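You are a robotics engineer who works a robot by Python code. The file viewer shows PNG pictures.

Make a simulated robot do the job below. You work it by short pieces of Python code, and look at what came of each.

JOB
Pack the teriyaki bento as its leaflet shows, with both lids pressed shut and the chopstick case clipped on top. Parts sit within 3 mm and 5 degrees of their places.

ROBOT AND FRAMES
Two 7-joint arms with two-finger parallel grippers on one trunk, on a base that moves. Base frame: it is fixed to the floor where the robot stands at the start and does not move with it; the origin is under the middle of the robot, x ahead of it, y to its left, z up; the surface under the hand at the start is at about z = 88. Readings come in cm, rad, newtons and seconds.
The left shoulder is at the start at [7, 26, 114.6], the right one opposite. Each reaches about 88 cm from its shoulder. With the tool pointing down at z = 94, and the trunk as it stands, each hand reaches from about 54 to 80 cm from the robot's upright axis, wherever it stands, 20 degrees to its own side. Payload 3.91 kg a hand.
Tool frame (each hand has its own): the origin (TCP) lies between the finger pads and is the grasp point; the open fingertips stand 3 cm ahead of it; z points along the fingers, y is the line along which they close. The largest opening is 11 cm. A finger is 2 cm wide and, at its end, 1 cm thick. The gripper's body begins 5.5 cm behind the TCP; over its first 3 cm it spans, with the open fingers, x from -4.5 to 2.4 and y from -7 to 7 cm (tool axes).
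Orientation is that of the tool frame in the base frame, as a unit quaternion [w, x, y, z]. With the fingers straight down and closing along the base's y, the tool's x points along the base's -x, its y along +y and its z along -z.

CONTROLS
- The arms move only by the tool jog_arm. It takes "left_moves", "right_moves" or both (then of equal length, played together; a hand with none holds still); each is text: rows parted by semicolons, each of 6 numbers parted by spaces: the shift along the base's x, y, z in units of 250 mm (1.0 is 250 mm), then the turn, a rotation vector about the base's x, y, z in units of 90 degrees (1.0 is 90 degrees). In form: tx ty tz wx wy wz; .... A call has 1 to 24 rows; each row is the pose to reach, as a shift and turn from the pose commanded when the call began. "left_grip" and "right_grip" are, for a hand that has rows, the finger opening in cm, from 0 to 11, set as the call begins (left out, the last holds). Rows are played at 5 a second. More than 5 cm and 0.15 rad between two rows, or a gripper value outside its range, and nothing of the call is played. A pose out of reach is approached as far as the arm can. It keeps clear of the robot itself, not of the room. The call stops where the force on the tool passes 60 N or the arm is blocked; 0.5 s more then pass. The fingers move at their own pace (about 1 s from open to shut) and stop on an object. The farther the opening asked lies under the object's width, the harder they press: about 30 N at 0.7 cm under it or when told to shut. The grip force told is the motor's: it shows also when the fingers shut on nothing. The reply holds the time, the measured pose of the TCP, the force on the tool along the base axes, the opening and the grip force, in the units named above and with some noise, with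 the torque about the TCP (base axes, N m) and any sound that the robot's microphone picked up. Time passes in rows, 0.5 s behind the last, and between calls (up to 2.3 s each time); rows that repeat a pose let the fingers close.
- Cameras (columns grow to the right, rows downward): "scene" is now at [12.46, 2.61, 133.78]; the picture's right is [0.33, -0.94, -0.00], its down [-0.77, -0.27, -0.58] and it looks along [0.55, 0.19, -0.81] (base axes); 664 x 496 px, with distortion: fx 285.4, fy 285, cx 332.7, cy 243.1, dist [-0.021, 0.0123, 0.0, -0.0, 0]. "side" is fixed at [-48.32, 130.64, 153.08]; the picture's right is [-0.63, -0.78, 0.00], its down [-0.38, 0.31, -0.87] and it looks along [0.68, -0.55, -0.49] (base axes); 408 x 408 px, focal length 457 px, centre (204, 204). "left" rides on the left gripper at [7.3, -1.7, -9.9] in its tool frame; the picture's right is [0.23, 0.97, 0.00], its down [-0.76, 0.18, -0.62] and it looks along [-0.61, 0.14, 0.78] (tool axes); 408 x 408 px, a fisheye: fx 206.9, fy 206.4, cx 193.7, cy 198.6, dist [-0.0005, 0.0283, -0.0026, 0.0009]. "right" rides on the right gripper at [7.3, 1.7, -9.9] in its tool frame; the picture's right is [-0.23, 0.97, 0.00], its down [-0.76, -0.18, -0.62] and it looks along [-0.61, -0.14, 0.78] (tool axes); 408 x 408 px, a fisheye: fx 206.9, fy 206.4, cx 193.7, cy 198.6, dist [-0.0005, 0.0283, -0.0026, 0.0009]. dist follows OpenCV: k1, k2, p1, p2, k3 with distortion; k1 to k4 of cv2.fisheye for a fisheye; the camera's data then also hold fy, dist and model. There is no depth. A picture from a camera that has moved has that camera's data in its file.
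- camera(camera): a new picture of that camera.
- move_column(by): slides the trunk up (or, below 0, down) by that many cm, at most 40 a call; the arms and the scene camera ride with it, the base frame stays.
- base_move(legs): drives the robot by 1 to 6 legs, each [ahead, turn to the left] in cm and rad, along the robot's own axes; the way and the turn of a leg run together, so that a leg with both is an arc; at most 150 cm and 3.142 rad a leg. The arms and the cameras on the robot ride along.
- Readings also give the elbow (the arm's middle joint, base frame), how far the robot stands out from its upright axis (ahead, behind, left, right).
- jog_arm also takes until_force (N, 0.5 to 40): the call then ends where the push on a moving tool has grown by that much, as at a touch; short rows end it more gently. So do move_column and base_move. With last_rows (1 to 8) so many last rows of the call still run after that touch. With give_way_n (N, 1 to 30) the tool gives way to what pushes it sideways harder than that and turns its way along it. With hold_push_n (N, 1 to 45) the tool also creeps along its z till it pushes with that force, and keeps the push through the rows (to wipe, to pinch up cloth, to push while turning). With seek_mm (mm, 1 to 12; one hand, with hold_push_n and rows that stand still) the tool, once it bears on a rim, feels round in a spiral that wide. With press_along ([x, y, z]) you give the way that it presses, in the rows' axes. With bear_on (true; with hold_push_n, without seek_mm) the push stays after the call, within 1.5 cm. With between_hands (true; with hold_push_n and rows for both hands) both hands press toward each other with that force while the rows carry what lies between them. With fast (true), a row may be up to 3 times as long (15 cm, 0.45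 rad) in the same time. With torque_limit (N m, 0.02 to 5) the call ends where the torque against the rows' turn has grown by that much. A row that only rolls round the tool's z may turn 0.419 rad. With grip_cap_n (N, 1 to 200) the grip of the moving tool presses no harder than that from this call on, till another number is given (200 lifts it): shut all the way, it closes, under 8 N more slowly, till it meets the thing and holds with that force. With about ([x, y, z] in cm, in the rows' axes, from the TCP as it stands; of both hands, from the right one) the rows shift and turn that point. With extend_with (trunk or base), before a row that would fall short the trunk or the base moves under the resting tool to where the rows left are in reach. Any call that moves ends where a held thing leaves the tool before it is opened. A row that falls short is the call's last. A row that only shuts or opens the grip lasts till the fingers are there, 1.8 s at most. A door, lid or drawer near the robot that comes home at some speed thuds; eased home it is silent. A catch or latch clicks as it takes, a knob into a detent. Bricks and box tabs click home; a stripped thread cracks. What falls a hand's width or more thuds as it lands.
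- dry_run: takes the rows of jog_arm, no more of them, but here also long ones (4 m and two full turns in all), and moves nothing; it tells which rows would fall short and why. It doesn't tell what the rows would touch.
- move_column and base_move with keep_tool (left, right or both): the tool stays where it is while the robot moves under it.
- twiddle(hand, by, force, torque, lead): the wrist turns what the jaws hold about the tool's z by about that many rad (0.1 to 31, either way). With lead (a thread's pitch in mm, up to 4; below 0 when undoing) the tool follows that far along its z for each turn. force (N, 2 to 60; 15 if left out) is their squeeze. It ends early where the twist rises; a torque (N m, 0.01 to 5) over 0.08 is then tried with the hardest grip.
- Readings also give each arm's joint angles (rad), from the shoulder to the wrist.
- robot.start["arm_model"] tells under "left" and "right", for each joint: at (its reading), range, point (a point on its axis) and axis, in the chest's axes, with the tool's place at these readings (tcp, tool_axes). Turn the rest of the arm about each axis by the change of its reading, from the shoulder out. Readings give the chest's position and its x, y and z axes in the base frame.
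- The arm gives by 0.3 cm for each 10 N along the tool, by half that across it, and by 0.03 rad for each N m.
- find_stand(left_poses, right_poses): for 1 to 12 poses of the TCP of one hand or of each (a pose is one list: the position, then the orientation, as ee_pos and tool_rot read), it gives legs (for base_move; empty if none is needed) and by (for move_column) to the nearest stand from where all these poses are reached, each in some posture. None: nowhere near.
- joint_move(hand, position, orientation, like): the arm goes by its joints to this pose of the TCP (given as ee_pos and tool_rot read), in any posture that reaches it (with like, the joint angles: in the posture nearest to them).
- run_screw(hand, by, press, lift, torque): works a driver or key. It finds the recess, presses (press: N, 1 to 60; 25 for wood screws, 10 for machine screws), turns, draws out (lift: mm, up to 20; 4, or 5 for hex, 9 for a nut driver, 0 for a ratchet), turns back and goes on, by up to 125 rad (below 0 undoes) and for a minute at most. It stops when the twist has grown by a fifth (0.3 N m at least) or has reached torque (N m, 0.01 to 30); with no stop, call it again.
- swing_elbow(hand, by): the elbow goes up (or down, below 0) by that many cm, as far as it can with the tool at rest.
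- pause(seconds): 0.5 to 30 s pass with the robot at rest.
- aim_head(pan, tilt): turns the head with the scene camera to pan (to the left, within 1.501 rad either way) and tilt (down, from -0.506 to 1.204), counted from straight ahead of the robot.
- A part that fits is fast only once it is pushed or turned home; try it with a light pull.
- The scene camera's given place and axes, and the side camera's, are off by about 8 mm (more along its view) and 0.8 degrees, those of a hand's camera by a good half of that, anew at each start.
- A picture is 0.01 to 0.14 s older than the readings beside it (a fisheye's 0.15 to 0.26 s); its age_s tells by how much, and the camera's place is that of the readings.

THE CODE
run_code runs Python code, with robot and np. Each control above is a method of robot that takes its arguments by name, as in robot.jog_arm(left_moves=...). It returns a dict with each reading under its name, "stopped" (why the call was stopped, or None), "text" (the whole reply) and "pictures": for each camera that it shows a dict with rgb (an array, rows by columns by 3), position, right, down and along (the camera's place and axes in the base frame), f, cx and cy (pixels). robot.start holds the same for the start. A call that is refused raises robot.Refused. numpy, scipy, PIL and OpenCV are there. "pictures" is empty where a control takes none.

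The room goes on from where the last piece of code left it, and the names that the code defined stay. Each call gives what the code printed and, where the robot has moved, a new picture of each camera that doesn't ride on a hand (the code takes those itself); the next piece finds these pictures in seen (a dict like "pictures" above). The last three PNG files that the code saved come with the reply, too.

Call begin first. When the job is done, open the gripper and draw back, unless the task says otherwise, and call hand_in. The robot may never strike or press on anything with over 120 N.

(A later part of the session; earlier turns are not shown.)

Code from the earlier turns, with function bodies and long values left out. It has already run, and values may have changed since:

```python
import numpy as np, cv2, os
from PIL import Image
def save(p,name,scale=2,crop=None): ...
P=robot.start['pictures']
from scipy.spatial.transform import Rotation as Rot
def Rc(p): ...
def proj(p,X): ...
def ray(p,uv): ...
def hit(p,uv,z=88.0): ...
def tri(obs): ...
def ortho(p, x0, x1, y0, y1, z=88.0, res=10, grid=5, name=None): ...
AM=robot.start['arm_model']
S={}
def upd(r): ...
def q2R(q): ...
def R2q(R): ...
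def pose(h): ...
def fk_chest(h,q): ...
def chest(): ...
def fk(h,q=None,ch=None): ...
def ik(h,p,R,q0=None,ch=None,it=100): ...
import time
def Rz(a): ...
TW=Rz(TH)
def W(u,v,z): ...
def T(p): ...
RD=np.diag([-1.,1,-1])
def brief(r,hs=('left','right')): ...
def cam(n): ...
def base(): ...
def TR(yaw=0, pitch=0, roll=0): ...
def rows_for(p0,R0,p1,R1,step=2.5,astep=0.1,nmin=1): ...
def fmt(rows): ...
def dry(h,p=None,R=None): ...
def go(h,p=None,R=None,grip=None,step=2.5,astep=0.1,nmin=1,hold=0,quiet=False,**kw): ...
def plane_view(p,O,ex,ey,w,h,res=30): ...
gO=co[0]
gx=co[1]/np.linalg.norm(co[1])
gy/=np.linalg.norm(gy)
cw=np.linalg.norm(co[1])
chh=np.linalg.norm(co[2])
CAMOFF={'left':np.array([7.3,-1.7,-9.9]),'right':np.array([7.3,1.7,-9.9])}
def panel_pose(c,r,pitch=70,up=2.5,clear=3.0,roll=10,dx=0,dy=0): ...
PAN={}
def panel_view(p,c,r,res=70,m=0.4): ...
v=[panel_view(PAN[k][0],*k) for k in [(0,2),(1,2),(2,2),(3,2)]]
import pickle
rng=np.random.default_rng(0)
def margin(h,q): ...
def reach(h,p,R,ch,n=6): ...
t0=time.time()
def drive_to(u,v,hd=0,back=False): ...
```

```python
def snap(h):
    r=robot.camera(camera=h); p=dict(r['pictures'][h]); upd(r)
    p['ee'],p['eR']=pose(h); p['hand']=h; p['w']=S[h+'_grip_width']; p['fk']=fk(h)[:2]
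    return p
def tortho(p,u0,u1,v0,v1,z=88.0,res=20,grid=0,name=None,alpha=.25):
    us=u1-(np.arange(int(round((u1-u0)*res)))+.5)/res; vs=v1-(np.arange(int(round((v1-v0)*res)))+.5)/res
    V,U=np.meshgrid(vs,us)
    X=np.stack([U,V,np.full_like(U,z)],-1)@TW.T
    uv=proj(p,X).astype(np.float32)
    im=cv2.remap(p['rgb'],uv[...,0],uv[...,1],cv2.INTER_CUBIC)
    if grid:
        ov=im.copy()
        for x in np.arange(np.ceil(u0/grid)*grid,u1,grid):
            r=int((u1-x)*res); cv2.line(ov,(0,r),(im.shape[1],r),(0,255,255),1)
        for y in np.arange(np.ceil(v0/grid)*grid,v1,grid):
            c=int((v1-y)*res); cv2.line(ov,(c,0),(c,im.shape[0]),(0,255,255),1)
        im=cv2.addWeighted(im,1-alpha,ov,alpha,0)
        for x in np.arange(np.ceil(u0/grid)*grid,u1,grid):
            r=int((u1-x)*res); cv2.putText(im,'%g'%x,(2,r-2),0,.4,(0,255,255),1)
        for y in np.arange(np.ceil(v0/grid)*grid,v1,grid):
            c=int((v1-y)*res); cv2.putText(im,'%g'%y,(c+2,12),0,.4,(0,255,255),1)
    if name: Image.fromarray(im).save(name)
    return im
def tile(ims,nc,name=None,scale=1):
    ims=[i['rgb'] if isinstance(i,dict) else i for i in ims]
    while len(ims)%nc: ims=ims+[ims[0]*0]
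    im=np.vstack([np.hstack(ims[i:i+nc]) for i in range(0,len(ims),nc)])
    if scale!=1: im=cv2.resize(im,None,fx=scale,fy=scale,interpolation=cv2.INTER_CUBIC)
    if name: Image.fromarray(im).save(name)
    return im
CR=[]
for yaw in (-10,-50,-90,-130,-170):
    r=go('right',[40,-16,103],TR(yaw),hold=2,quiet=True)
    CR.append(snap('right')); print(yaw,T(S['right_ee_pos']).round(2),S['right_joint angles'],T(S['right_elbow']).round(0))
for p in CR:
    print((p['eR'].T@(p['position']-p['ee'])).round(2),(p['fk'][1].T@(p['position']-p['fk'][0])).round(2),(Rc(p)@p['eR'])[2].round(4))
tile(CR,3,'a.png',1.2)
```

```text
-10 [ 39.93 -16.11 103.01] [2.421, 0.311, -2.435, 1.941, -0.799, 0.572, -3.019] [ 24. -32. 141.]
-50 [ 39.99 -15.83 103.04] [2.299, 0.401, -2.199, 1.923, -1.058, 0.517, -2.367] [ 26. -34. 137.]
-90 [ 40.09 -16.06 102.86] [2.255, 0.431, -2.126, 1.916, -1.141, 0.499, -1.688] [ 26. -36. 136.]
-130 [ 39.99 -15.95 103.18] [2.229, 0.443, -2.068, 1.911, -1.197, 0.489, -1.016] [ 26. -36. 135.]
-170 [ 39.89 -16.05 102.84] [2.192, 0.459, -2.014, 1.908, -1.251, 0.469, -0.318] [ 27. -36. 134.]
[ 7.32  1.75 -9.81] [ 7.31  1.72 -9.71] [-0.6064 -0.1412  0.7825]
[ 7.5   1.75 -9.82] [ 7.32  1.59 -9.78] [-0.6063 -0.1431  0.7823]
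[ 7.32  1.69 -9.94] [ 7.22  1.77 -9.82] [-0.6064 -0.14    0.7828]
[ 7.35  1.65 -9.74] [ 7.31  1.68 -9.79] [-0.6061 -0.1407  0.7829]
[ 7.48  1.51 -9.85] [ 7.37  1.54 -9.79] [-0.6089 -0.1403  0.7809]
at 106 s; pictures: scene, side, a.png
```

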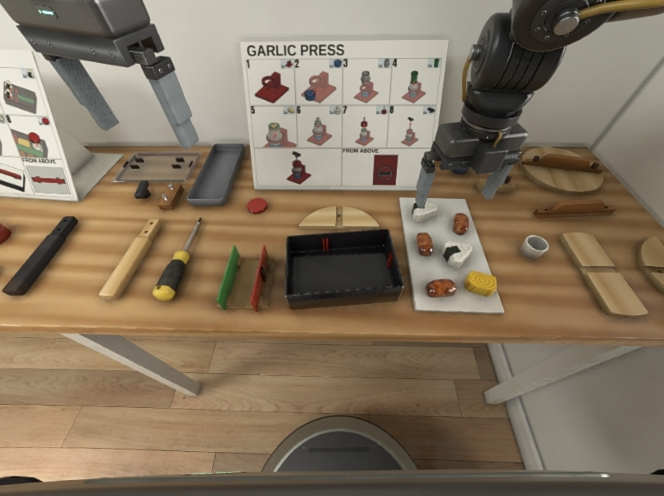

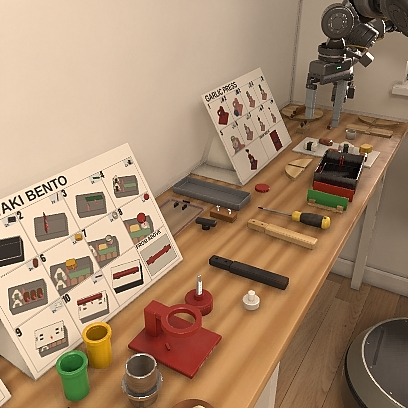

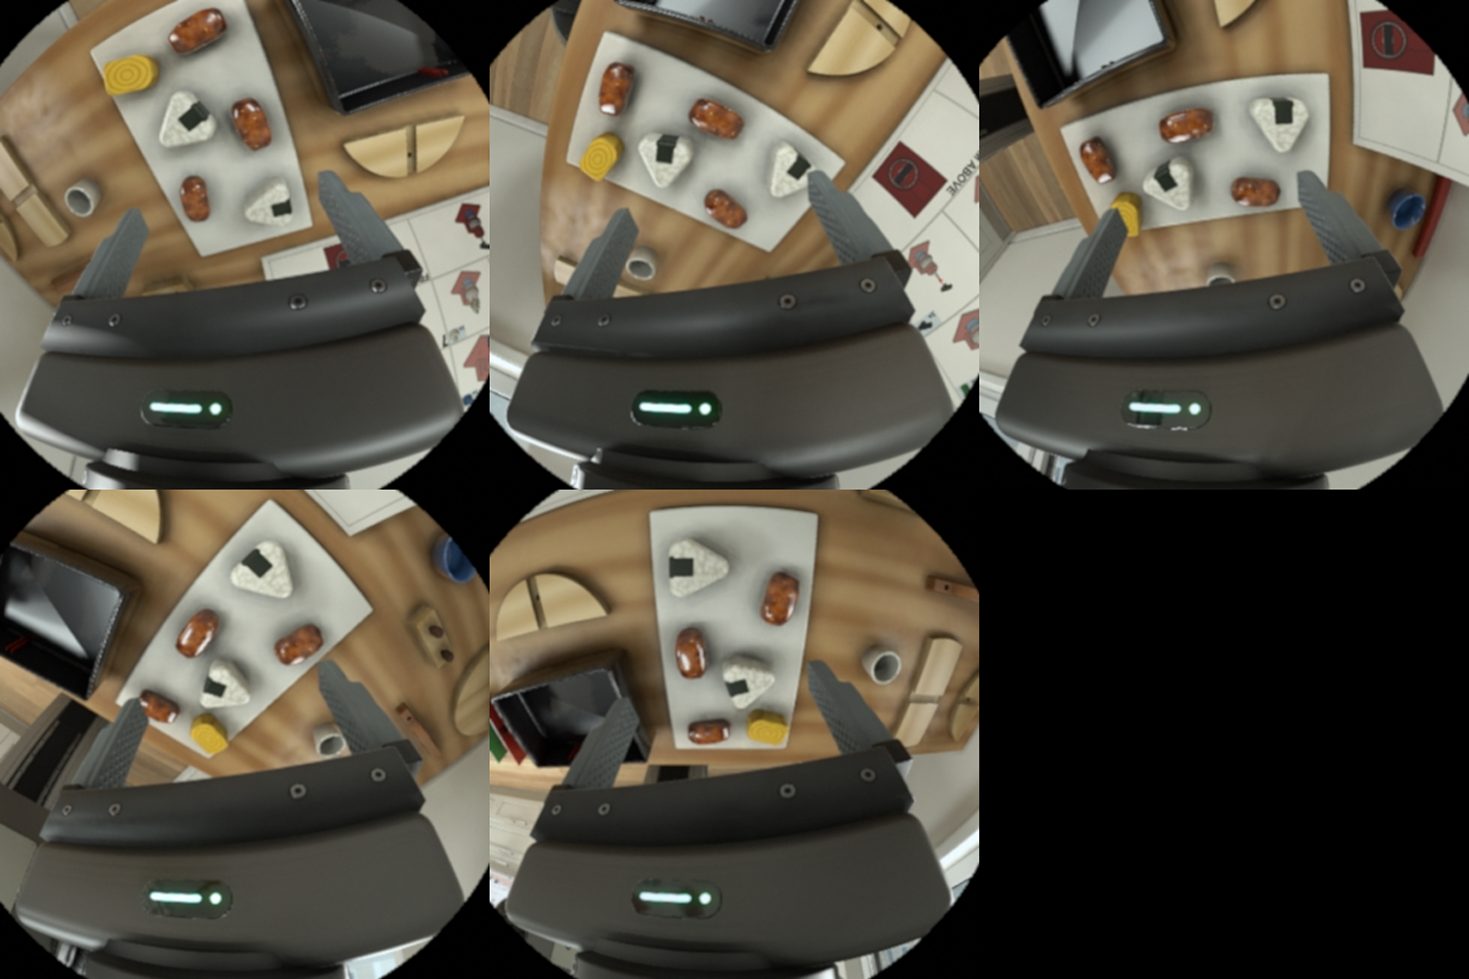

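```python
def campose(p):
    # tool pose implied by the camera's given place
    h=p['hand']; return p['position']-(Rc(p).T@MOUNT[h])@CAMOFF2[h], Rc(p).T@MOUNT[h]
def orth(M):
    U,_,Vt=np.linalg.svd(M); return U@Vt
MOUNT={h:orth(Rc(P[h])@RD) for h in('left','right')}   # cam axes (rows) in tool frame
CAMOFF2=dict(CAMOFF)
print(MOUNT)
log=[]
for i in range(8):
    d=W(1.0,0,0)*(1 if i<4 else -1)
    r=upd(robot.jog_arm(right_moves=fmt([np.r_[d/25,0,0,0]]*3)))
    p=snap('right'); log.append(p)
    print(T(r['right_ee_pos']).round(2),T(p['ee']).round(2),T(p['fk'][0]).round(2),T(campose(p)[0]).round(2),np.degrees(Rot.from_matrix(campose(p)[1]@TR(-170).T).as_rotvec()).round(2),np.degrees(Rot.from_matrix(p['eR']@TR(-170).T).as_rotvec()).round(2))
```

```text
{'left': array([[ 2.25698704e-01,  9.74197149e-01,  1.04963124e-04],
       [-7.62419376e-01,  1.76701814e-01, -6.22489490e-01],
       [-6.06446033e-01,  1.40415045e-01,  7.82628152e-01]]), 'right': array([[-0.22719726,  0.97384813, -0.00110691],
       [-0.76160475, -0.17838934, -0.62300517],
       [-0.60690988, -0.14070204,  0.78221693]])}
[ 40.83 -16.14 102.86] [ 40.83 -16.14 102.86] [ 40.88 -16.1  102.86] [ 40.92 -16.07 102.74] [ 0.05 -0.02 -0.09] [ 0.03 -0.11 -0.2 ]
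[ 41.71 -16.1  102.89] [ 41.71 -16.1  102.89] [ 41.67 -16.08 102.86] [ 41.81 -16.05 102.74] [ 0.02 -0.14 -0.05] [ 0.03 -0.11 -0.2 ]
[ 42.65 -16.03 102.9 ] [ 42.65 -16.03 102.9 ] [ 42.68 -15.99 102.86] [ 42.86 -15.96 102.79] [ 0.03 -0.04 -0.09] [ 0.03 -0.11 -0.2 ]
[ 43.77 -16.03 102.87] [ 43.77 -16.03 102.87] [ 43.8  -15.96 102.79] [ 43.88 -16.06 102.7 ] [-0.11  0.05 -0.12] [ 0.03 -0.11 -0.2 ]
[ 43.   -16.07 103.07] [ 43.   -16.07 103.07] [ 42.95 -16.01 102.93] [ 43.11 -16.01 102.71] [ 0.01 -0.11 -0.03] [ 0.03 -0.11 -0.2 ]
[ 41.97 -15.82 103.01] [ 41.97 -15.82 103.01] [ 41.93 -15.8  102.97] [ 42.01 -15.77 102.74] [-0.05 -0.1  -0.16] [ 0.03 -0.11 -0.2 ]
[ 40.96 -15.85 102.93] [ 40.96 -15.85 102.93] [ 40.97 -15.78 102.96] [ 41.01 -15.85 102.83] [-0.03 -0.04 -0.04] [ 0.03 -0.11 -0.2 ]
[ 39.95 -15.81 102.79] [ 39.95 -15.81 102.79] [ 39.92 -15.8  102.89] [ 40.   -15.9  102.68] [ 0.02 -0.01 -0.02] [ 0.03 -0.11 -0.2 ]
at 113 s; pictures: scene, side
```

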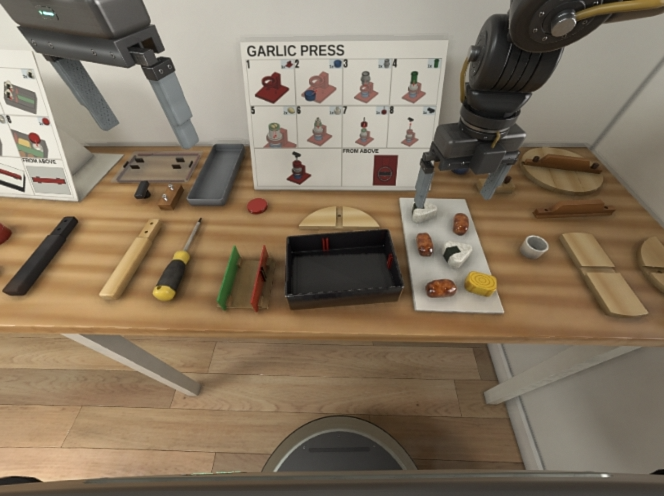

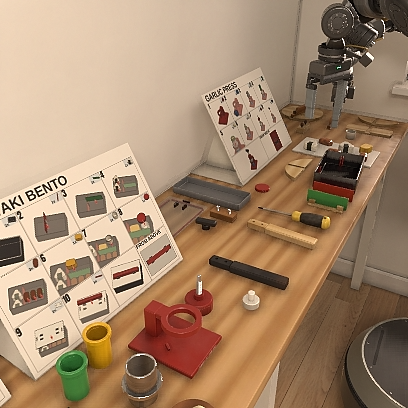

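```python
def pose(h):
    p=np.array(S[h+'_ee_pos'],float); R=q2R(S[h+'_tool_rot'])
    pf,Rf=fk(h)[:2]
    if np.linalg.norm(pf-p)<0.3: p=(p+pf)/2
    if Rot.from_matrix(orth(Rf)@R.T).magnitude()<0.008: R=orth(R+Rf)
    return p,R
for p in CR+log:
    p['ee']=(p['ee']+p['fk'][0])/2; p['eR']=orth(p['eR']+p['fk'][1])
CR.append(log[3])
views=[([38,-16,98],TR(-170)),([40,-14,104],TR(-150,20,0)),([38,-12,104],TR(-120,0,20)),([38,-18,104],TR(-90,0,-20)),([38,-8,108],TR(-90,-12)),
       ([33,2,101],TR(-170)),([34,1,101],TR(-130)),([34,0,101],TR(-90)),([35,2,101],TR(-50)),([37,2,101],TR(-15)),([38,-20,98],TR(-20,0)),([42,-22,104],TR(-30,25))]
for pp,RR in views:
    r=go('right',pp,RR,hold=2,quiet=True)
    CR.append(snap('right')); print(T(pose('right')[0]).round(2),S['right_joint angles'],T(S['right_elbow']).round(0))
tile(CR[6:],4,'a.png',1)
```

```text
[ 38.14 -16.23  98.08] [2.117, 0.482, -2.039, 2.018, -1.189, 0.347, -0.229] [ 28. -37. 131.]
[ 39.77 -13.93 103.97] [2.244, 0.14, -2.286, 1.602, -1.281, 0.901, -0.883] [ 28. -25. 137.]
[ 38.16 -12.03 104.13] [2.386, 0.215, -2.142, 2.135, -1.112, 0.248, -0.82] [ 25. -27. 141.]
[ 37.85 -17.85 103.92] [2.274, 0.349, -2.292, 1.733, -1.166, 0.906, -1.908] [ 27. -33. 137.]
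[ 37.83  -8.1  108.01] [2.299, 0.419, -1.991, 1.93, -0.995, 0.59, -1.511] [ 25. -35. 137.]
[ 33.51   1.98 100.86] [2.138, 0.056, -1.868, 1.897, -1.138, 0.457, 0.133] [ 30. -21. 134.]
[ 33.78   1.15 101.11] [2.19, 0.065, -1.936, 1.911, -1.063, 0.482, -0.56] [ 29. -22. 136.]
[3.4030e+01 1.0000e-02 1.0086e+02] [2.218, 0.087, -1.988, 1.943, -1.002, 0.476, -1.258] [ 28. -22. 137.]
[ 34.99   1.83 101.06] [2.255, 0.014, -2.059, 1.866, -0.918, 0.531, -1.96] [ 28. -20. 137.]
[ 37.03   1.91 101.03] [2.293, -0.024, -2.166, 1.81, -0.817, 0.562, -2.592] [ 27. -19. 138.]
[ 37.91 -19.89  98.06] [2.243, 0.513, -2.253, 2.054, -1.03, 0.368, -2.899] [ 26. -39. 135.]
[ 42.27 -21.91 104.02] [2.375, 0.428, -2.255, 2.124, -1.171, 0.091, -2.628] [ 24. -36. 139.]
at 138 s; pictures: scene, side, a.png
```

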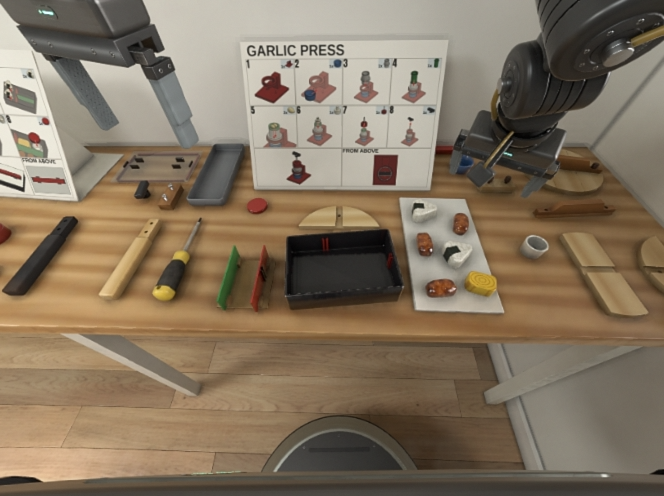

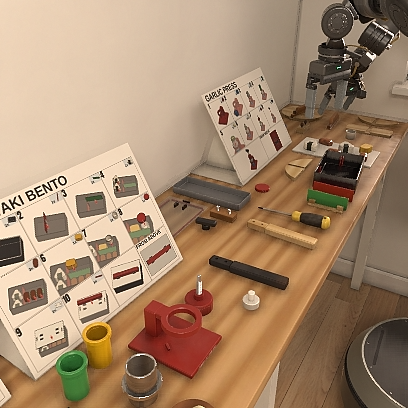

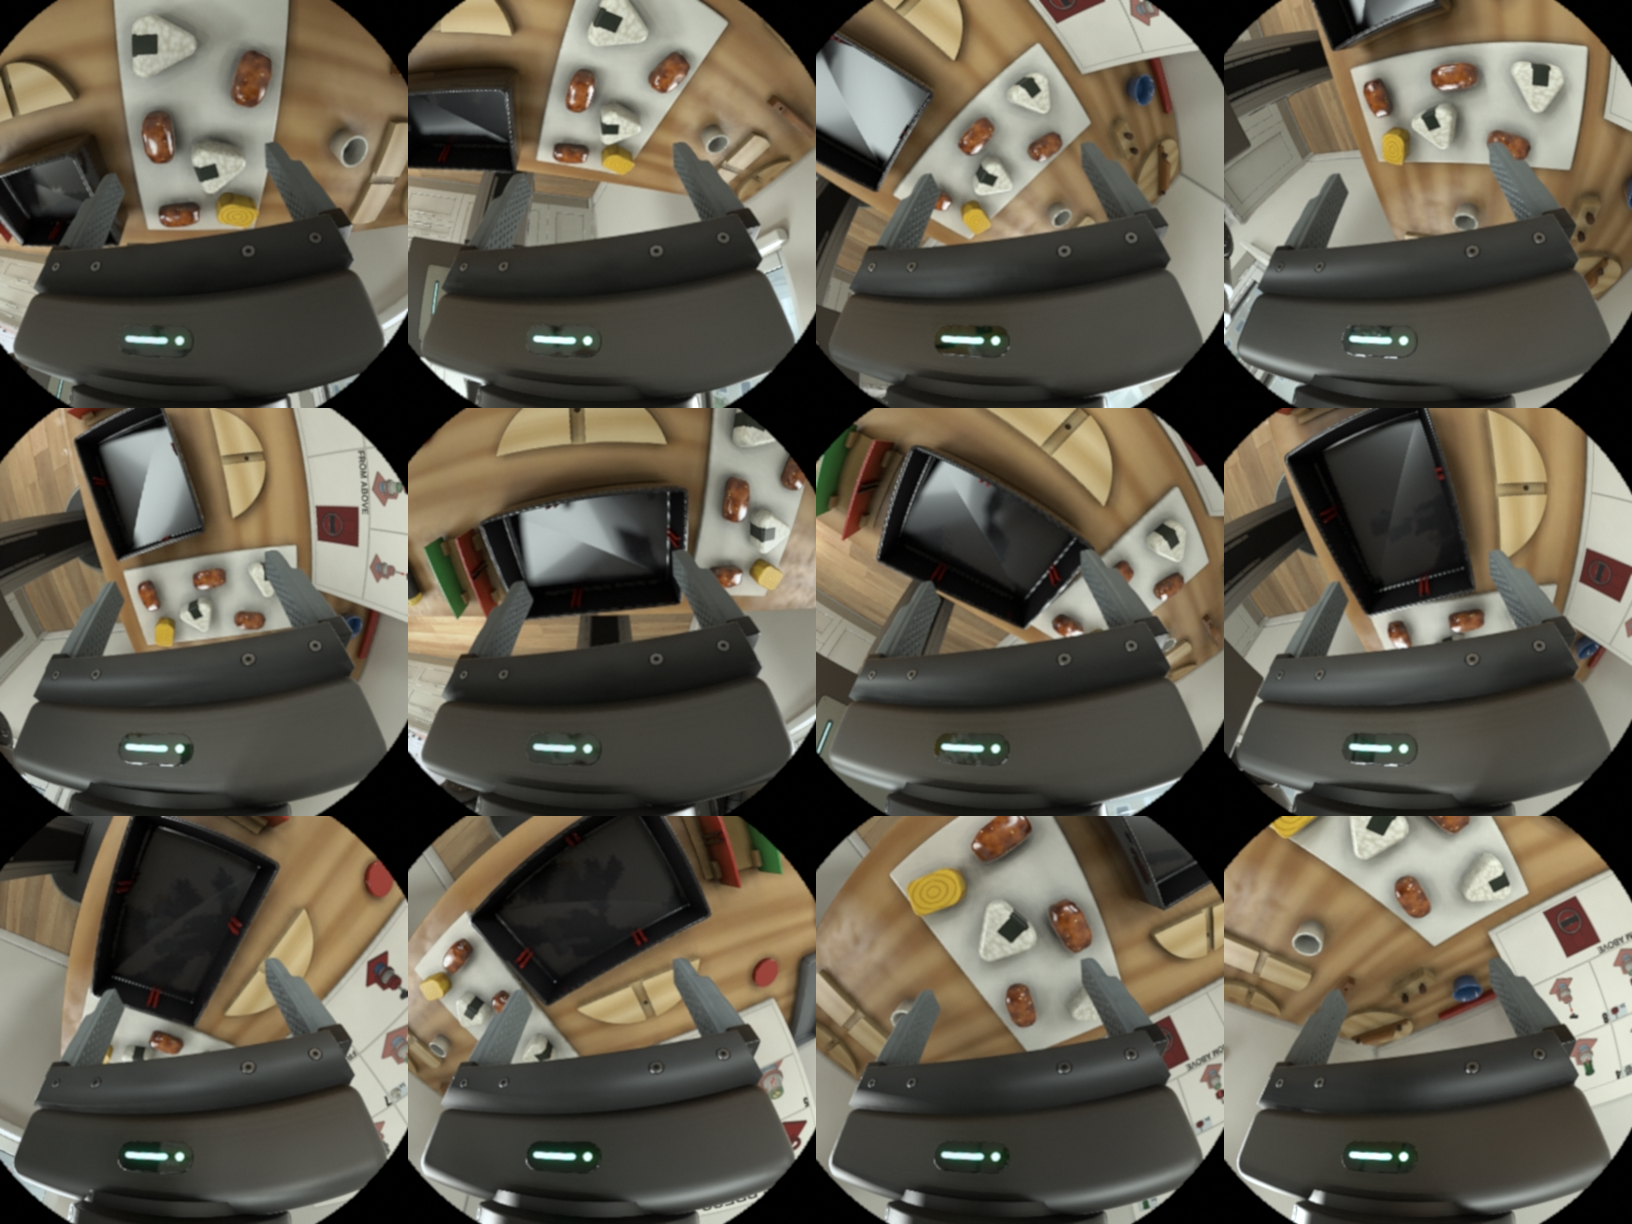

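```python
go('right',[36,-30,112],TR(-60),quiet=True)
CL=[]
views=[([38,20,104],TR(-15)),([36,20,101],TR(-50)),([36,16,101],TR(-90)),([36,18,101],TR(-130)),([33,20,101],TR(-175)),([36,18,101],TR(-220)),([36,20,101],TR(-265)),
       ([38,8,101],TR(-265)),([36,4,103],TR(-225,0,-15)),([38,6,101],TR(-180)),([40,10,104],TR(-150,20)),([42,12,99],TR(-120)),([42,10,106],TR(-90,0,20)),([42,14,106],TR(-60,-15,0)),([44,16,103],TR(-30,15))]
for pp,RR in views:
    r=go('left',pp,RR,hold=2,quiet=True)
    CL.append(snap('left')); print(T(pose('left')[0]).round(2),S['left_joint angles'],T(S['left_elbow']).round(0))
go('left',[36,28,112],TR(-60),quiet=True)
tile(CL,4,'a.png',1)
```

```text
[ 38.1   19.99 103.96] [2.276, 0.335, -2.096, 1.913, -1.101, 0.538, 2.81] [ 25.  40. 137.]
[ 35.99  20.05 101.01] [2.257, 0.346, -2.128, 2.028, -1.028, 0.45, 2.295] [ 25.  40. 136.]
[ 36.02  15.87 100.95] [2.271, 0.234, -2.136, 1.986, -0.956, 0.478, 1.684] [ 25.  36. 137.]
[ 36.02  18.02 100.86] [2.314, 0.257, -2.222, 2.011, -0.89, 0.482, 0.958] [ 25.  37. 138.]
[ 32.93  19.95 101.3 ] [2.346, 0.333, -2.197, 2.15, -0.906, 0.44, 0.222] [ 23.  40. 139.]
[ 36.1   17.98 100.81] [2.293, 0.265, -2.197, 2.009, -0.922, 0.473, -0.616] [ 25.  37. 138.]
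[ 35.88  20.13 101.05] [2.309, 0.319, -2.215, 2.039, -0.93, 0.464, -1.445] [ 24.  39. 138.]
[ 37.87   8.06 101.16] [2.243, 0.037, -2.117, 1.789, -0.92, 0.555, -1.325] [ 27.  28. 137.]
[ 36.15   3.86 102.82] [2.293, -0.169, -1.998, 1.772, -1.148, 0.471, -0.524] [ 25.  21. 138.]
[ 38.21   6.13 100.92] [2.122, 0.03, -1.934, 1.709, -1.154, 0.499, 0.087] [ 29.  28. 134.]
[ 39.99   9.88 104.06] [2.077, 0.154, -1.95, 1.482, -1.201, 0.864, 0.3] [ 30.  33. 132.]
[41.82 11.99 99.1 ] [2.056, 0.148, -1.965, 1.669, -1.206, 0.442, 0.963] [ 30.  33. 131.]
[ 42.07  10.11 105.84] [2.211, 0.147, -1.892, 1.859, -1.213, 0.202, 1.681] [ 27.  33. 137.]
[ 41.87  13.99 106.01] [2.267, -0.082, -2.246, 1.431, -1.295, 0.871, 1.756] [ 26.  24. 137.]
[ 43.98  15.83 103.06] [2.15, 0.351, -1.974, 1.854, -1.073, 0.248, 2.548] [ 27.  40. 134.]
at 173 s; pictures: scene, side, a.png
```

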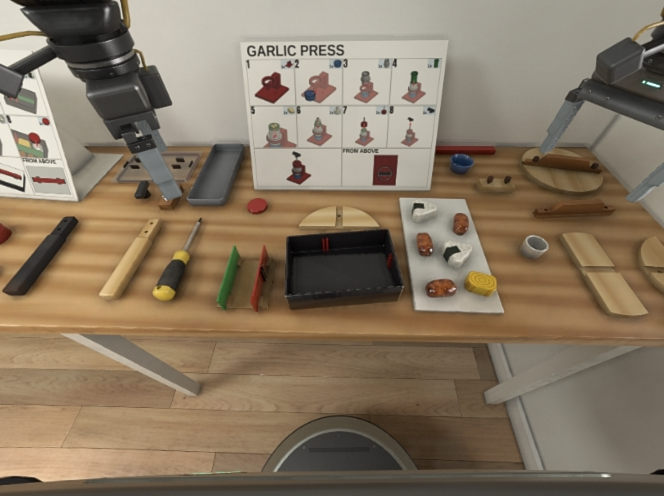

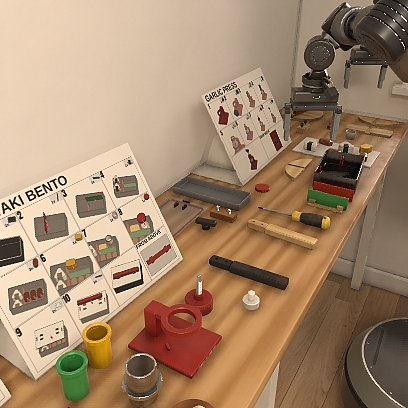

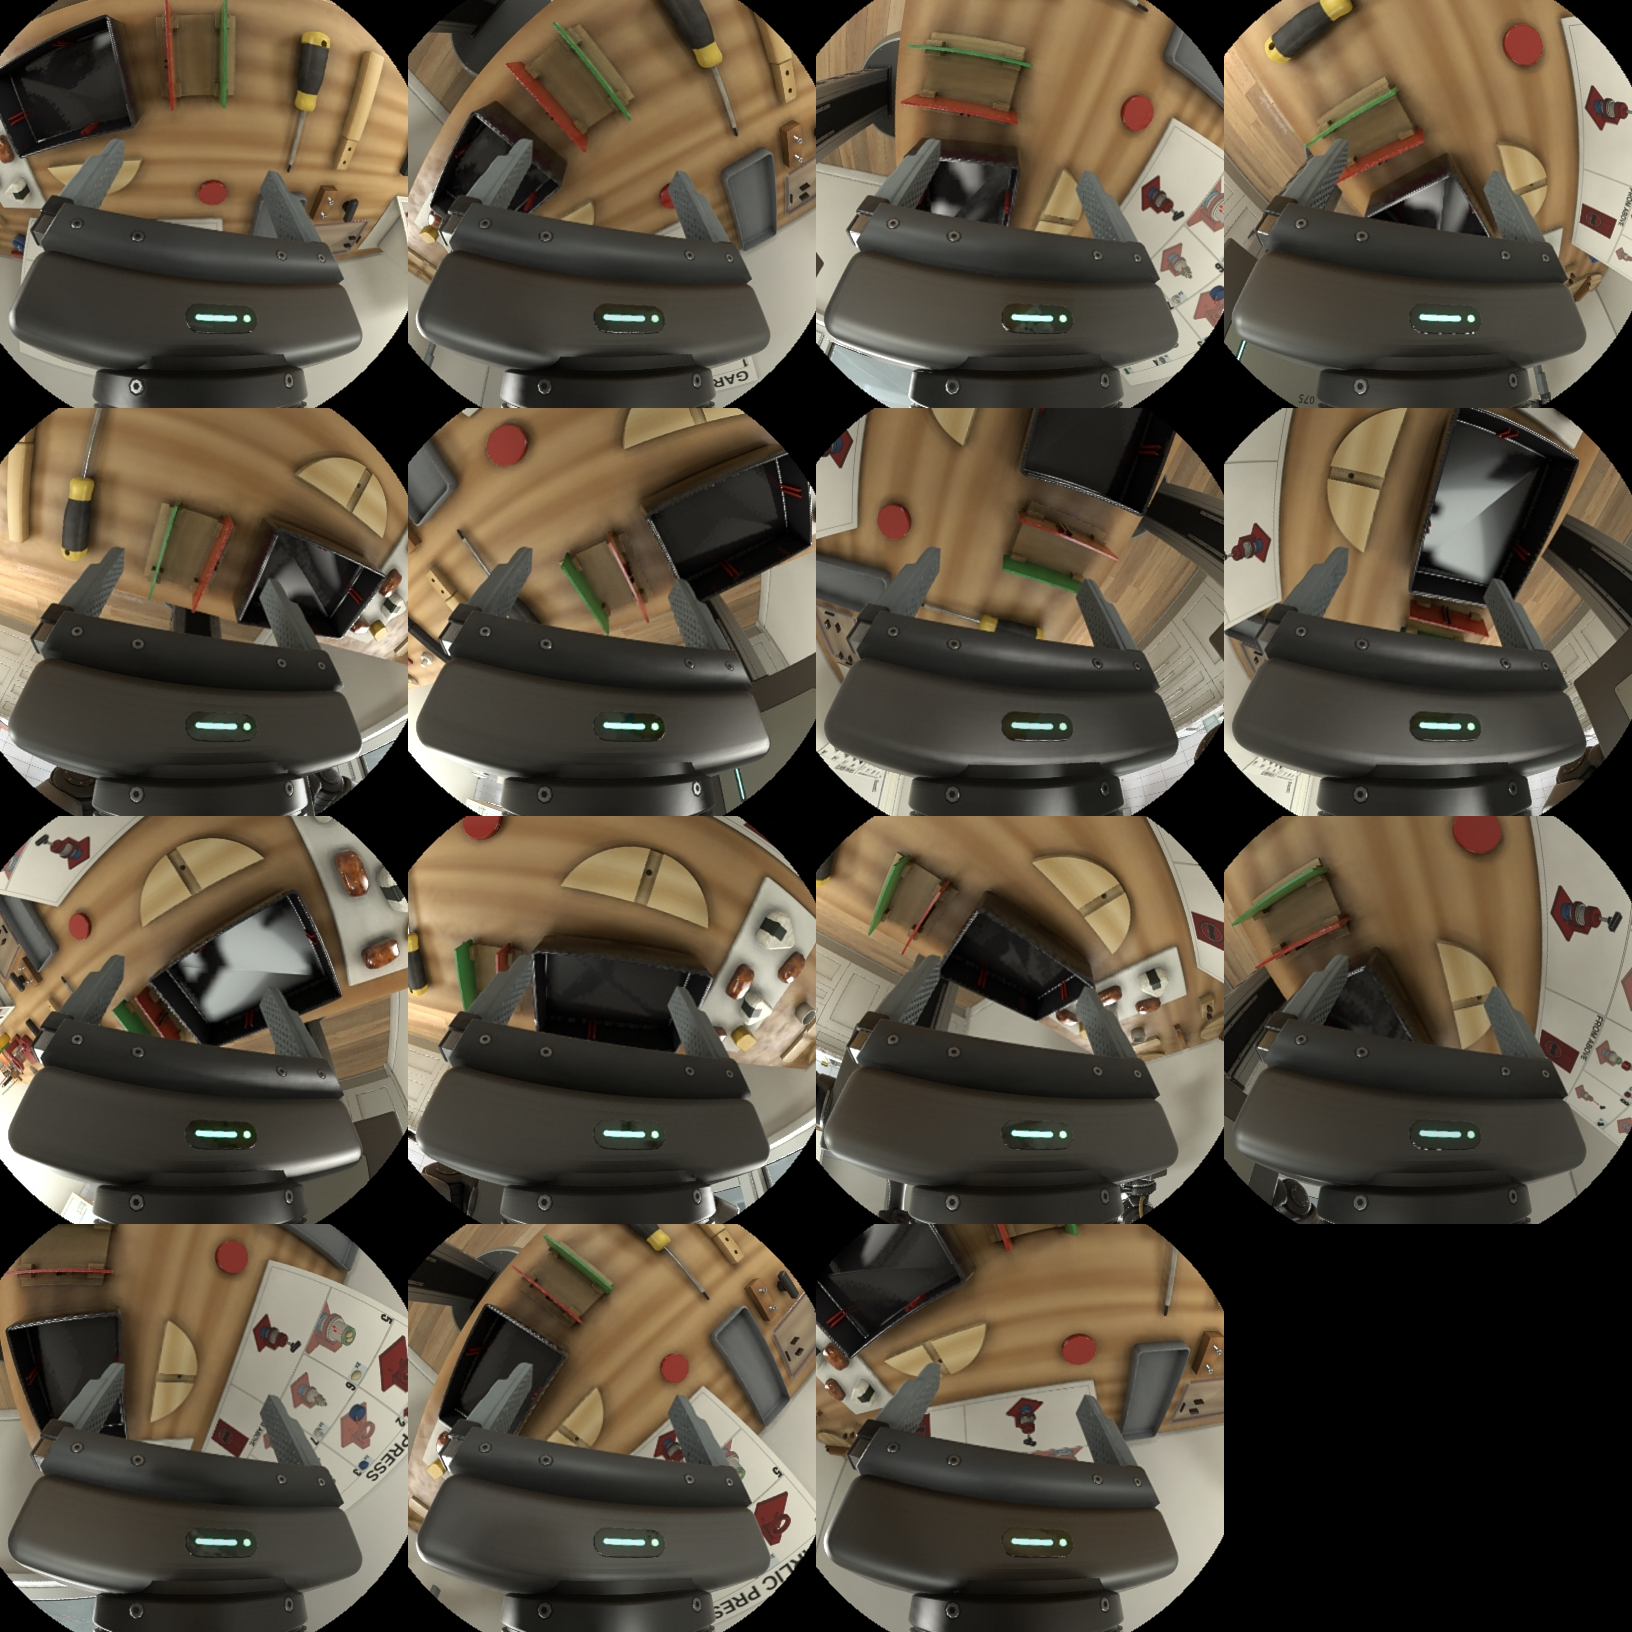

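```python
pickle.dump(dict(CR=CR,CL=CL),open('cal.pkl','wb'))
def gmask(h):
    m=np.full((408,408),255,np.uint8)
    if h=='left': poly=[(0,235),(28,215),(45,192),(82,152),(118,133),(129,140),(126,170),(106,208),(270,232),(257,190),(265,166),(280,168),(308,200),(328,240),(350,275),(408,290),(408,408),(0,408)]
    else: poly=[(0,300),(28,285),(48,243),(78,200),(108,169),(121,172),(127,190),(108,242),(200,235),(285,213),(262,170),(262,140),(280,137),(312,170),(335,203),(356,215),(362,260),(408,300),(408,408),(0,408)]
    cv2.fillPoly(m,[np.array(poly,np.int32)],0)
    yy,xx=np.mgrid[:408,:408]
    dark=np.max([p['rgb'].max(2) for p in (CL if h=='left' else CR)],0)<25
    dark=cv2.dilate(dark.astype(np.uint8),np.ones((7,7)))>0
    m[dark&(np.hypot(xx-194,yy-198)>190)]=0
    m[:2]=0;m[-2:]=0;m[:,:2]=0;m[:,-2:]=0
    return m
GM={h:gmask(h) for h in('left','right')}
a=tortho(CR[4],20,62,-42,12,z=88.5,res=14,grid=5)
b=tortho(CL[4],20,62,-4,50,z=88.5,res=14,grid=5)
c=tortho(CL[9],20,62,-26,28,z=88.5,res=14,grid=5)
d=tortho(CL[0],20,62,-4,50,z=88.5,res=14,grid=5)
tile([a,b,c,d],2,'a.png')
tile([CL[0]['rgb']*(GM['left'][...,None]>0),CR[0]['rgb']*(GM['right'][...,None]>0)],2,'b.png');
```

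```text
at 173 s; pictures: a.png, b.png
```

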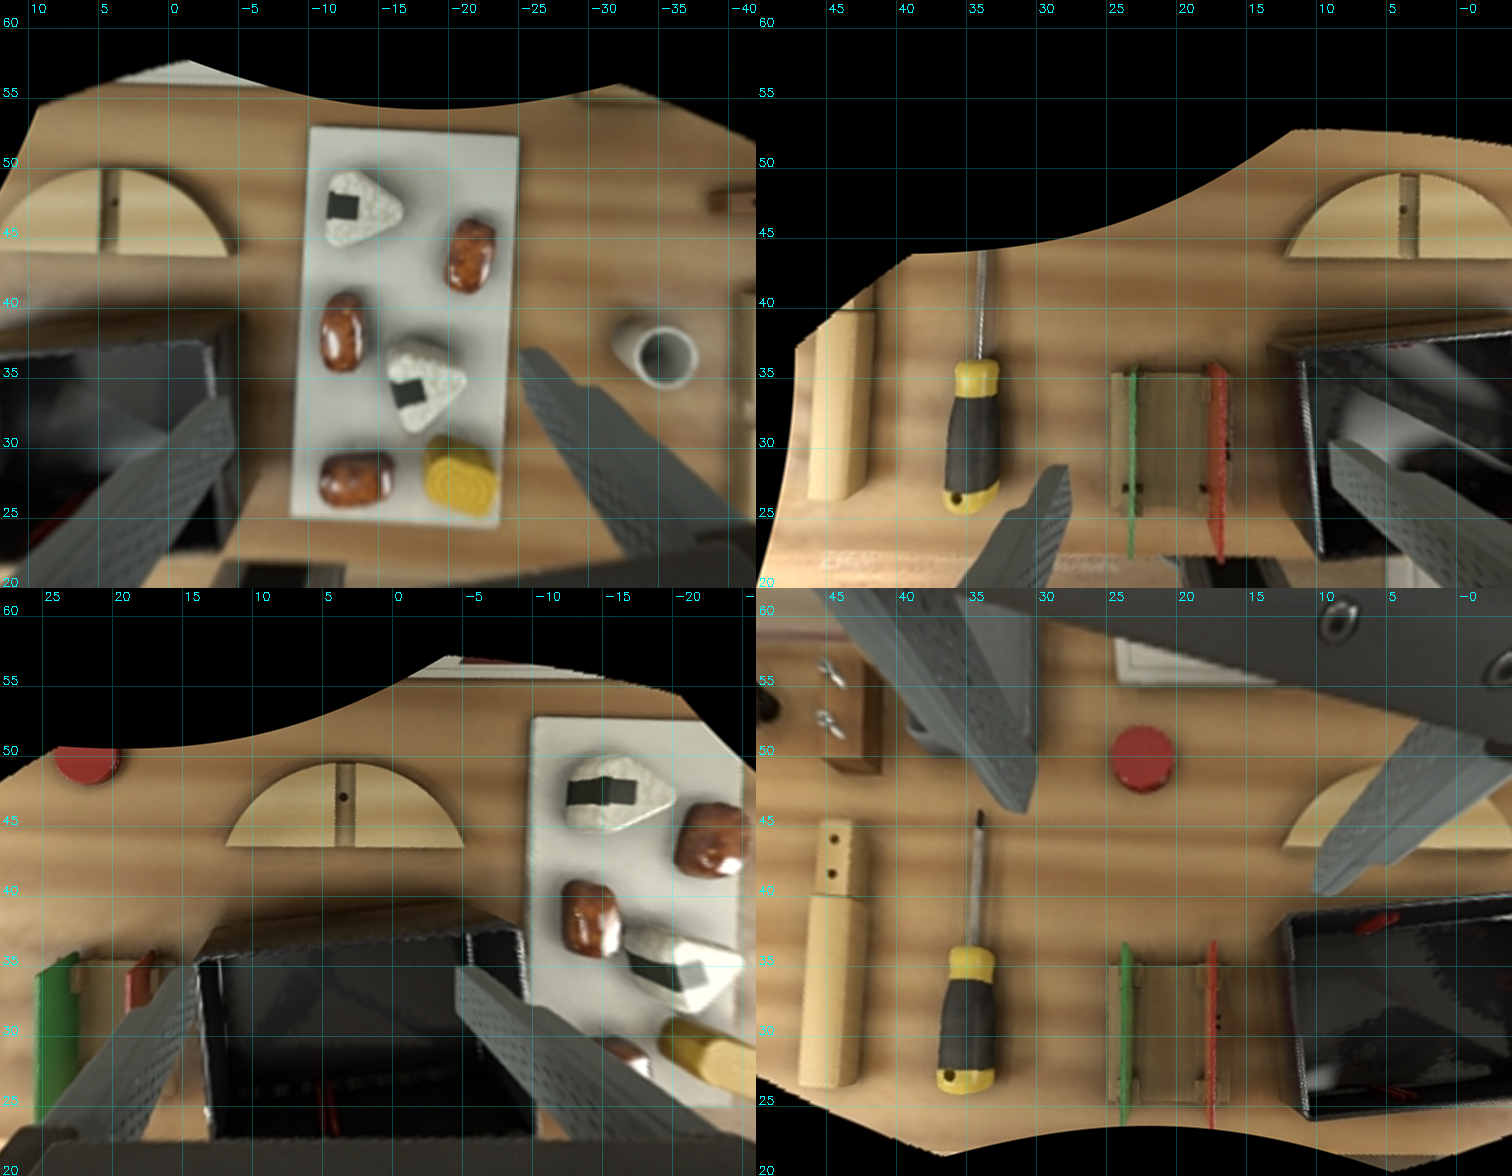

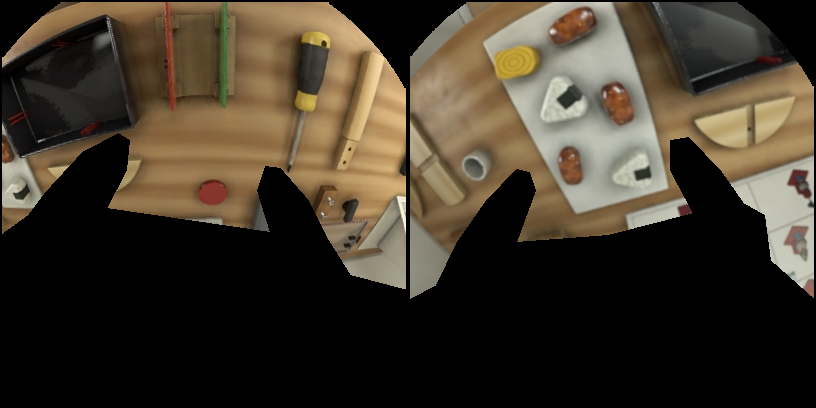

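```python
from scipy.optimize import least_squares
HE={h:np.zeros(6) for h in('left','right')}
def calib(p,he=None,dp=None):
    h=p['hand']; he=HE[h] if he is None else he
    e,R=p['ee'],p['eR']
    if dp is None: dp=p.get('dp')
    if dp is not None: e=e+dp[:3]; R=Rot.from_rotvec(dp[3:]).as_matrix()@R
    M=MOUNT[h]@Rot.from_rotvec(he[3:]).as_matrix().T
    A=M@R.T
    q=dict(p); q['position']=e+R@(CAMOFF[h]+he[:3]); q['right'],q['down'],q['along']=A
    return q
def patch(p,X,hs,res=16,ax=None):
    n=int(round(hs*res)); a=np.arange(-n,n+1)/res
    A,B=np.meshgrid(a,a)
    e1,e2=ax if ax is not None else (W(0,-1,0),W(-1,0,0))
    uv=proj(p,X+A[...,None]*e1+B[...,None]*e2).astype(np.float32)
    im=cv2.remap(p['rgb'],uv[...,0],uv[...,1],cv2.INTER_CUBIC).astype(np.float32)
    m=cv2.remap(GM[p['hand']],uv[...,0],uv[...,1],cv2.INTER_NEAREST) if 'hand' in p else None
    return im,m
def subpix(c):
    j,i=np.unravel_index(np.argmax(c),c.shape)
    if j in(0,c.shape[0]-1) or i in(0,c.shape[1]-1): return None
    dx=.5*(c[j,i-1]-c[j,i+1])/(c[j,i-1]-2*c[j,i]+c[j,i+1]); dy=.5*(c[j-1,i]-c[j+1,i])/(c[j-1,i]-2*c[j,i]+c[j+1,i])
    return i+dx,j+dy,c[j,i]
def match(views,X,hs,sr,ax=None,thr=.8,res=16):
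    e1,e2=ax if ax is not None else (W(0,-1,0),W(-1,0,0)); nrm=np.cross(e2,e1)
    cand=[]
    for k,p in enumerate(views):
        im,m=patch(p,X,hs,res,ax)
        d=p['position']-X; cs=abs(d@nrm)/np.linalg.norm(d)
        if m.min()>0 and cs>.6: cand.append((cs**2/np.linalg.norm(d),k,im))
    if len(cand)<3: return []
    _,k0,ref=max(cand,key=lambda t:t[0]); ref=cv2.GaussianBlur(ref,(0,0),1.2)
    out=[]
    for _,k,_ in cand:
        im,m=patch(views[k],X,hs+sr,res,ax)
        c=cv2.matchTemplate(cv2.GaussianBlur(im,(0,0),1.2),ref,cv2.TM_CCOEFF_NORMED); s=subpix(c)
        if s is None or s[2]<thr: continue
        n=(c.shape[0]-1)/2
        out.append((k,proj(views[k],X+e1*(s[0]-n)/res+e2*(s[1]-n)/res)))
    return out
la=(W(0,-1,0),W(-.485,0,-.875))
LM=[[(53,-10,88.4),1.2,None],[(52.3,-25,88.4),1.2,None],[(25.2,-8.8,88.4),1.2,None],[(24.5,-23.5,88.4),1.2,None],
    [(47.3,-13.6,91),1.3,None],[(35.7,-17.7,91),1.3,None],[(47.2,3.5,88.6),1.2,None],[(43.8,11.6,89),1.2,None],[(43.8,-4.4,89),1.2,None],[(49.8,22.3,88.8),2.8,None],
    [(42.3,44,89.5),1.8,None],[(45.3,33.9,89),1.0,None],[(55.3,24.1,88.2),1.2,None],[(55.8,-17,88.2),1.2,None],[(37.3,-34,91),2.3,None],[(49.3,3.5,89),1.2,None],[(43.8,3.5,89),1.2,None],
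    [(58,13.5,92.5),2.5,la],[(58.2,-6.5,92.5),3,la],[(60,0,96),2,la],[(62,18,100),2.5,la],[(62,8,100),2.5,la]]
LX=np.array([W(*l[0]) for l in LM])
VW=CR+CL
def ba(VW,obs,LX,fit_he=True):
    nv=len(VW); nl=len(LX)
    byv=[[(j,uv) for j,o in enumerate(obs) for k,uv in o if k==i] for i in range(nv)]
    def un(x): return {'left':x[:6],'right':x[6:12]},x[12:12+3*nl].reshape(-1,3),x[12+3*nl:].reshape(-1,6)
    def f(x):
        he,X,dp=un(x); r=[]
        for i,p in enumerate(VW):
            if byv[i]:
                q=calib(p,he[p['hand']],dp[i]); js=[j for j,_ in byv[i]]
                e=(proj(q,X[js])-np.array([uv for _,uv in byv[i]])).ravel()/.4
                r.append(e/(1+(e/2)**2)**.25)
        r.append((dp/np.array([.05]*3+[.0015]*3)).ravel()); r.append((X-LX).ravel()/5); r.append(x[:12]/np.array(([.5]*3+[.01]*3)*2))
        return np.concatenate(r)
    x0=np.r_[HE['left'],HE['right'],LX.ravel(),np.zeros(6*nv)]
    s=least_squares(f,x0,x_scale='jac',max_nfev=15)
    cov=np.linalg.inv(s.jac.T@s.jac)
    n=2*sum(len(o) for o in obs)
    print('n',n//2,'rms px',np.sqrt(np.mean(s.fun[:n]**2))*.4,'sd',np.sqrt(np.diag(cov))[:12].round(3))
    return un(s.x)
for it,sr in enumerate((1.3,.7,.4)):
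    vs=[calib(p) for p in VW]
    obs=[match(vs,LX[j],LM[j][1],sr,LM[j][2]) for j in range(len(LM))]
    he,LX,dp=ba(VW,obs,LX); HE.update({k:v.copy() for k,v in he.items()})
    for p,d in zip(VW,dp): p['dp']=d
    print({k:(v[:3].round(2),np.degrees(v[3:]).round(2)) for k,v in HE.items()},dp[:,:3].std(0).round(3),np.degrees(dp[:,3:].std(0)).round(3))
for j in range(len(LM)): print(LM[j][0],T(LX[j]).round(2),len(obs[j]))
```

```text
n 181 rms px 0.3399422194346304 sd [0.061 0.045 0.071 0.002 0.002 0.001 0.045 0.036 0.066 0.001 0.002 0.001]
{'left': (array([-0.01, -0.19, -0.67]), array([ 0.1 , -0.16,  0.02])), 'right': (array([-0.15,  0.41, -0.08]), array([ 0.5 ,  0.11, -0.61]))} [0.041 0.044 0.029] [0.034 0.034 0.063]
n 186 rms px 0.31357737162040933 sd [0.058 0.044 0.071 0.001 0.002 0.001 0.045 0.036 0.066 0.001 0.002 0.001]
{'left': (array([ 0.  , -0.18, -0.67]), array([ 0.12, -0.19,  0.02])), 'right': (array([-0.15,  0.41, -0.06]), array([ 0.5 ,  0.08, -0.61]))} [0.041 0.045 0.03 ] [0.033 0.033 0.065]
n 186 rms px 0.3067320624124555 sd [0.058 0.044 0.071 0.001 0.002 0.001 0.044 0.036 0.066 0.001 0.002 0.001]
{'left': (array([ 0.01, -0.18, -0.67]), array([ 0.12, -0.2 ,  0.02])), 'right': (array([-0.12,  0.41, -0.05]), array([ 0.5 ,  0.02, -0.59]))} [0.039 0.045 0.03 ] [0.034 0.033 0.067]
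(53, -10, 88.4) [ 53.43 -10.29  88.58] 12
(52.3, -25, 88.4) [ 52.42 -25.06  88.88] 9
(25.2, -8.8, 88.4) [25.58 -8.81 88.83] 10
(24.5, -23.5, 88.4) [ 24.94 -22.72  89.24] 6
(47.3, -13.6, 91) [ 47.27 -13.86  91.63] 12
(35.7, -17.7, 91) [ 35.64 -17.29  91.58] 13
(47.2, 3.5, 88.6) [46.92  3.68 89.17] 15
(43.8, 11.6, 89) [43.82 11.72 89.03] 17
(43.8, -4.4, 89) [43.74 -4.56 89.17] 22
(49.8, 22.3, 88.8) [50.17 23.   88.49] 9
(42.3, 44, 89.5) [42.3 44.  89.5] 0
(45.3, 33.9, 89) [45.49 33.85 89.07] 4
(55.3, 24.1, 88.2) [55.32 23.62 88.72] 7
(55.8, -17, 88.2) [ 55.47 -17.57  88.98] 8
(37.3, -34, 91) [ 37.64 -34.26  90.86] 4
(49.3, 3.5, 89) [49.34  3.6  89.18] 12
(43.8, 3.5, 89) [43.66  3.42 89.22] 17
(58, 13.5, 92.5) [58.28 13.18 92.55] 5
(58.2, -6.5, 92.5) [58.07 -6.38 92.56] 4
(60, 0, 96) [60.  0. 96.] 0
(62, 18, 100) [ 62.  18. 100.] 0
(62, 8, 100) [ 62.   8. 100.] 0
at 173 s; pictures: none, as the robot has not moved
```

```python
def draw(p,segs,scale=4,crop=None,name=None,gamma=1.0):
    im=p['rgb']
    if gamma!=1: im=(255*(im/255.)**gamma).astype(np.uint8)
    x0,y0,x1,y1=crop or (0,0,im.shape[1],im.shape[0])
    im=cv2.resize(np.ascontiguousarray(im[y0:y1,x0:x1]),None,fx=scale,fy=scale,interpolation=cv2.INTER_CUBIC)
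    for pts,col in segs:
        pts=np.asarray(pts,float)
        if len(pts)>1: pts=np.vstack([np.linspace(a,b,8) for a,b in zip(pts[:-1],pts[1:])])
        uv=(proj(p,pts)-[x0,y0]+.5)*scale-.5
        if len(pts)==1: cv2.circle(im,tuple(int(round(t)) for t in uv[0]),2,col,-1)
        else: cv2.polylines(im,[np.round(uv*8).astype(np.int32)],False,col,1,cv2.LINE_AA,3)
    if name: Image.fromarray(im).save(name)
    return im
def finger_segs(p):
    out=[]; w=p['w']/2
    for s in(-1,1):
        q=np.array([[-1,s*w,3],[1,s*w,3],[1,s*(w+1),3],[-1,s*(w+1),3],[-1,s*w,3],[-1,s*w,-3],[1,s*w,-3],[1,s*w,3]])
        out.append((q@p['eR'].T+p['ee'],(255,255,0)))
    return out
a=dict(CL[2]); b=dict(CR[2]); a.pop('dp'); b.pop('dp')
tile([draw(calib(a),finger_segs(a),5,(40,120,340,260)),draw(calib(b),finger_segs(b),5,(40,120,340,260))],1,'a.png');
```

```text
at 173 s; pictures: a.png
```

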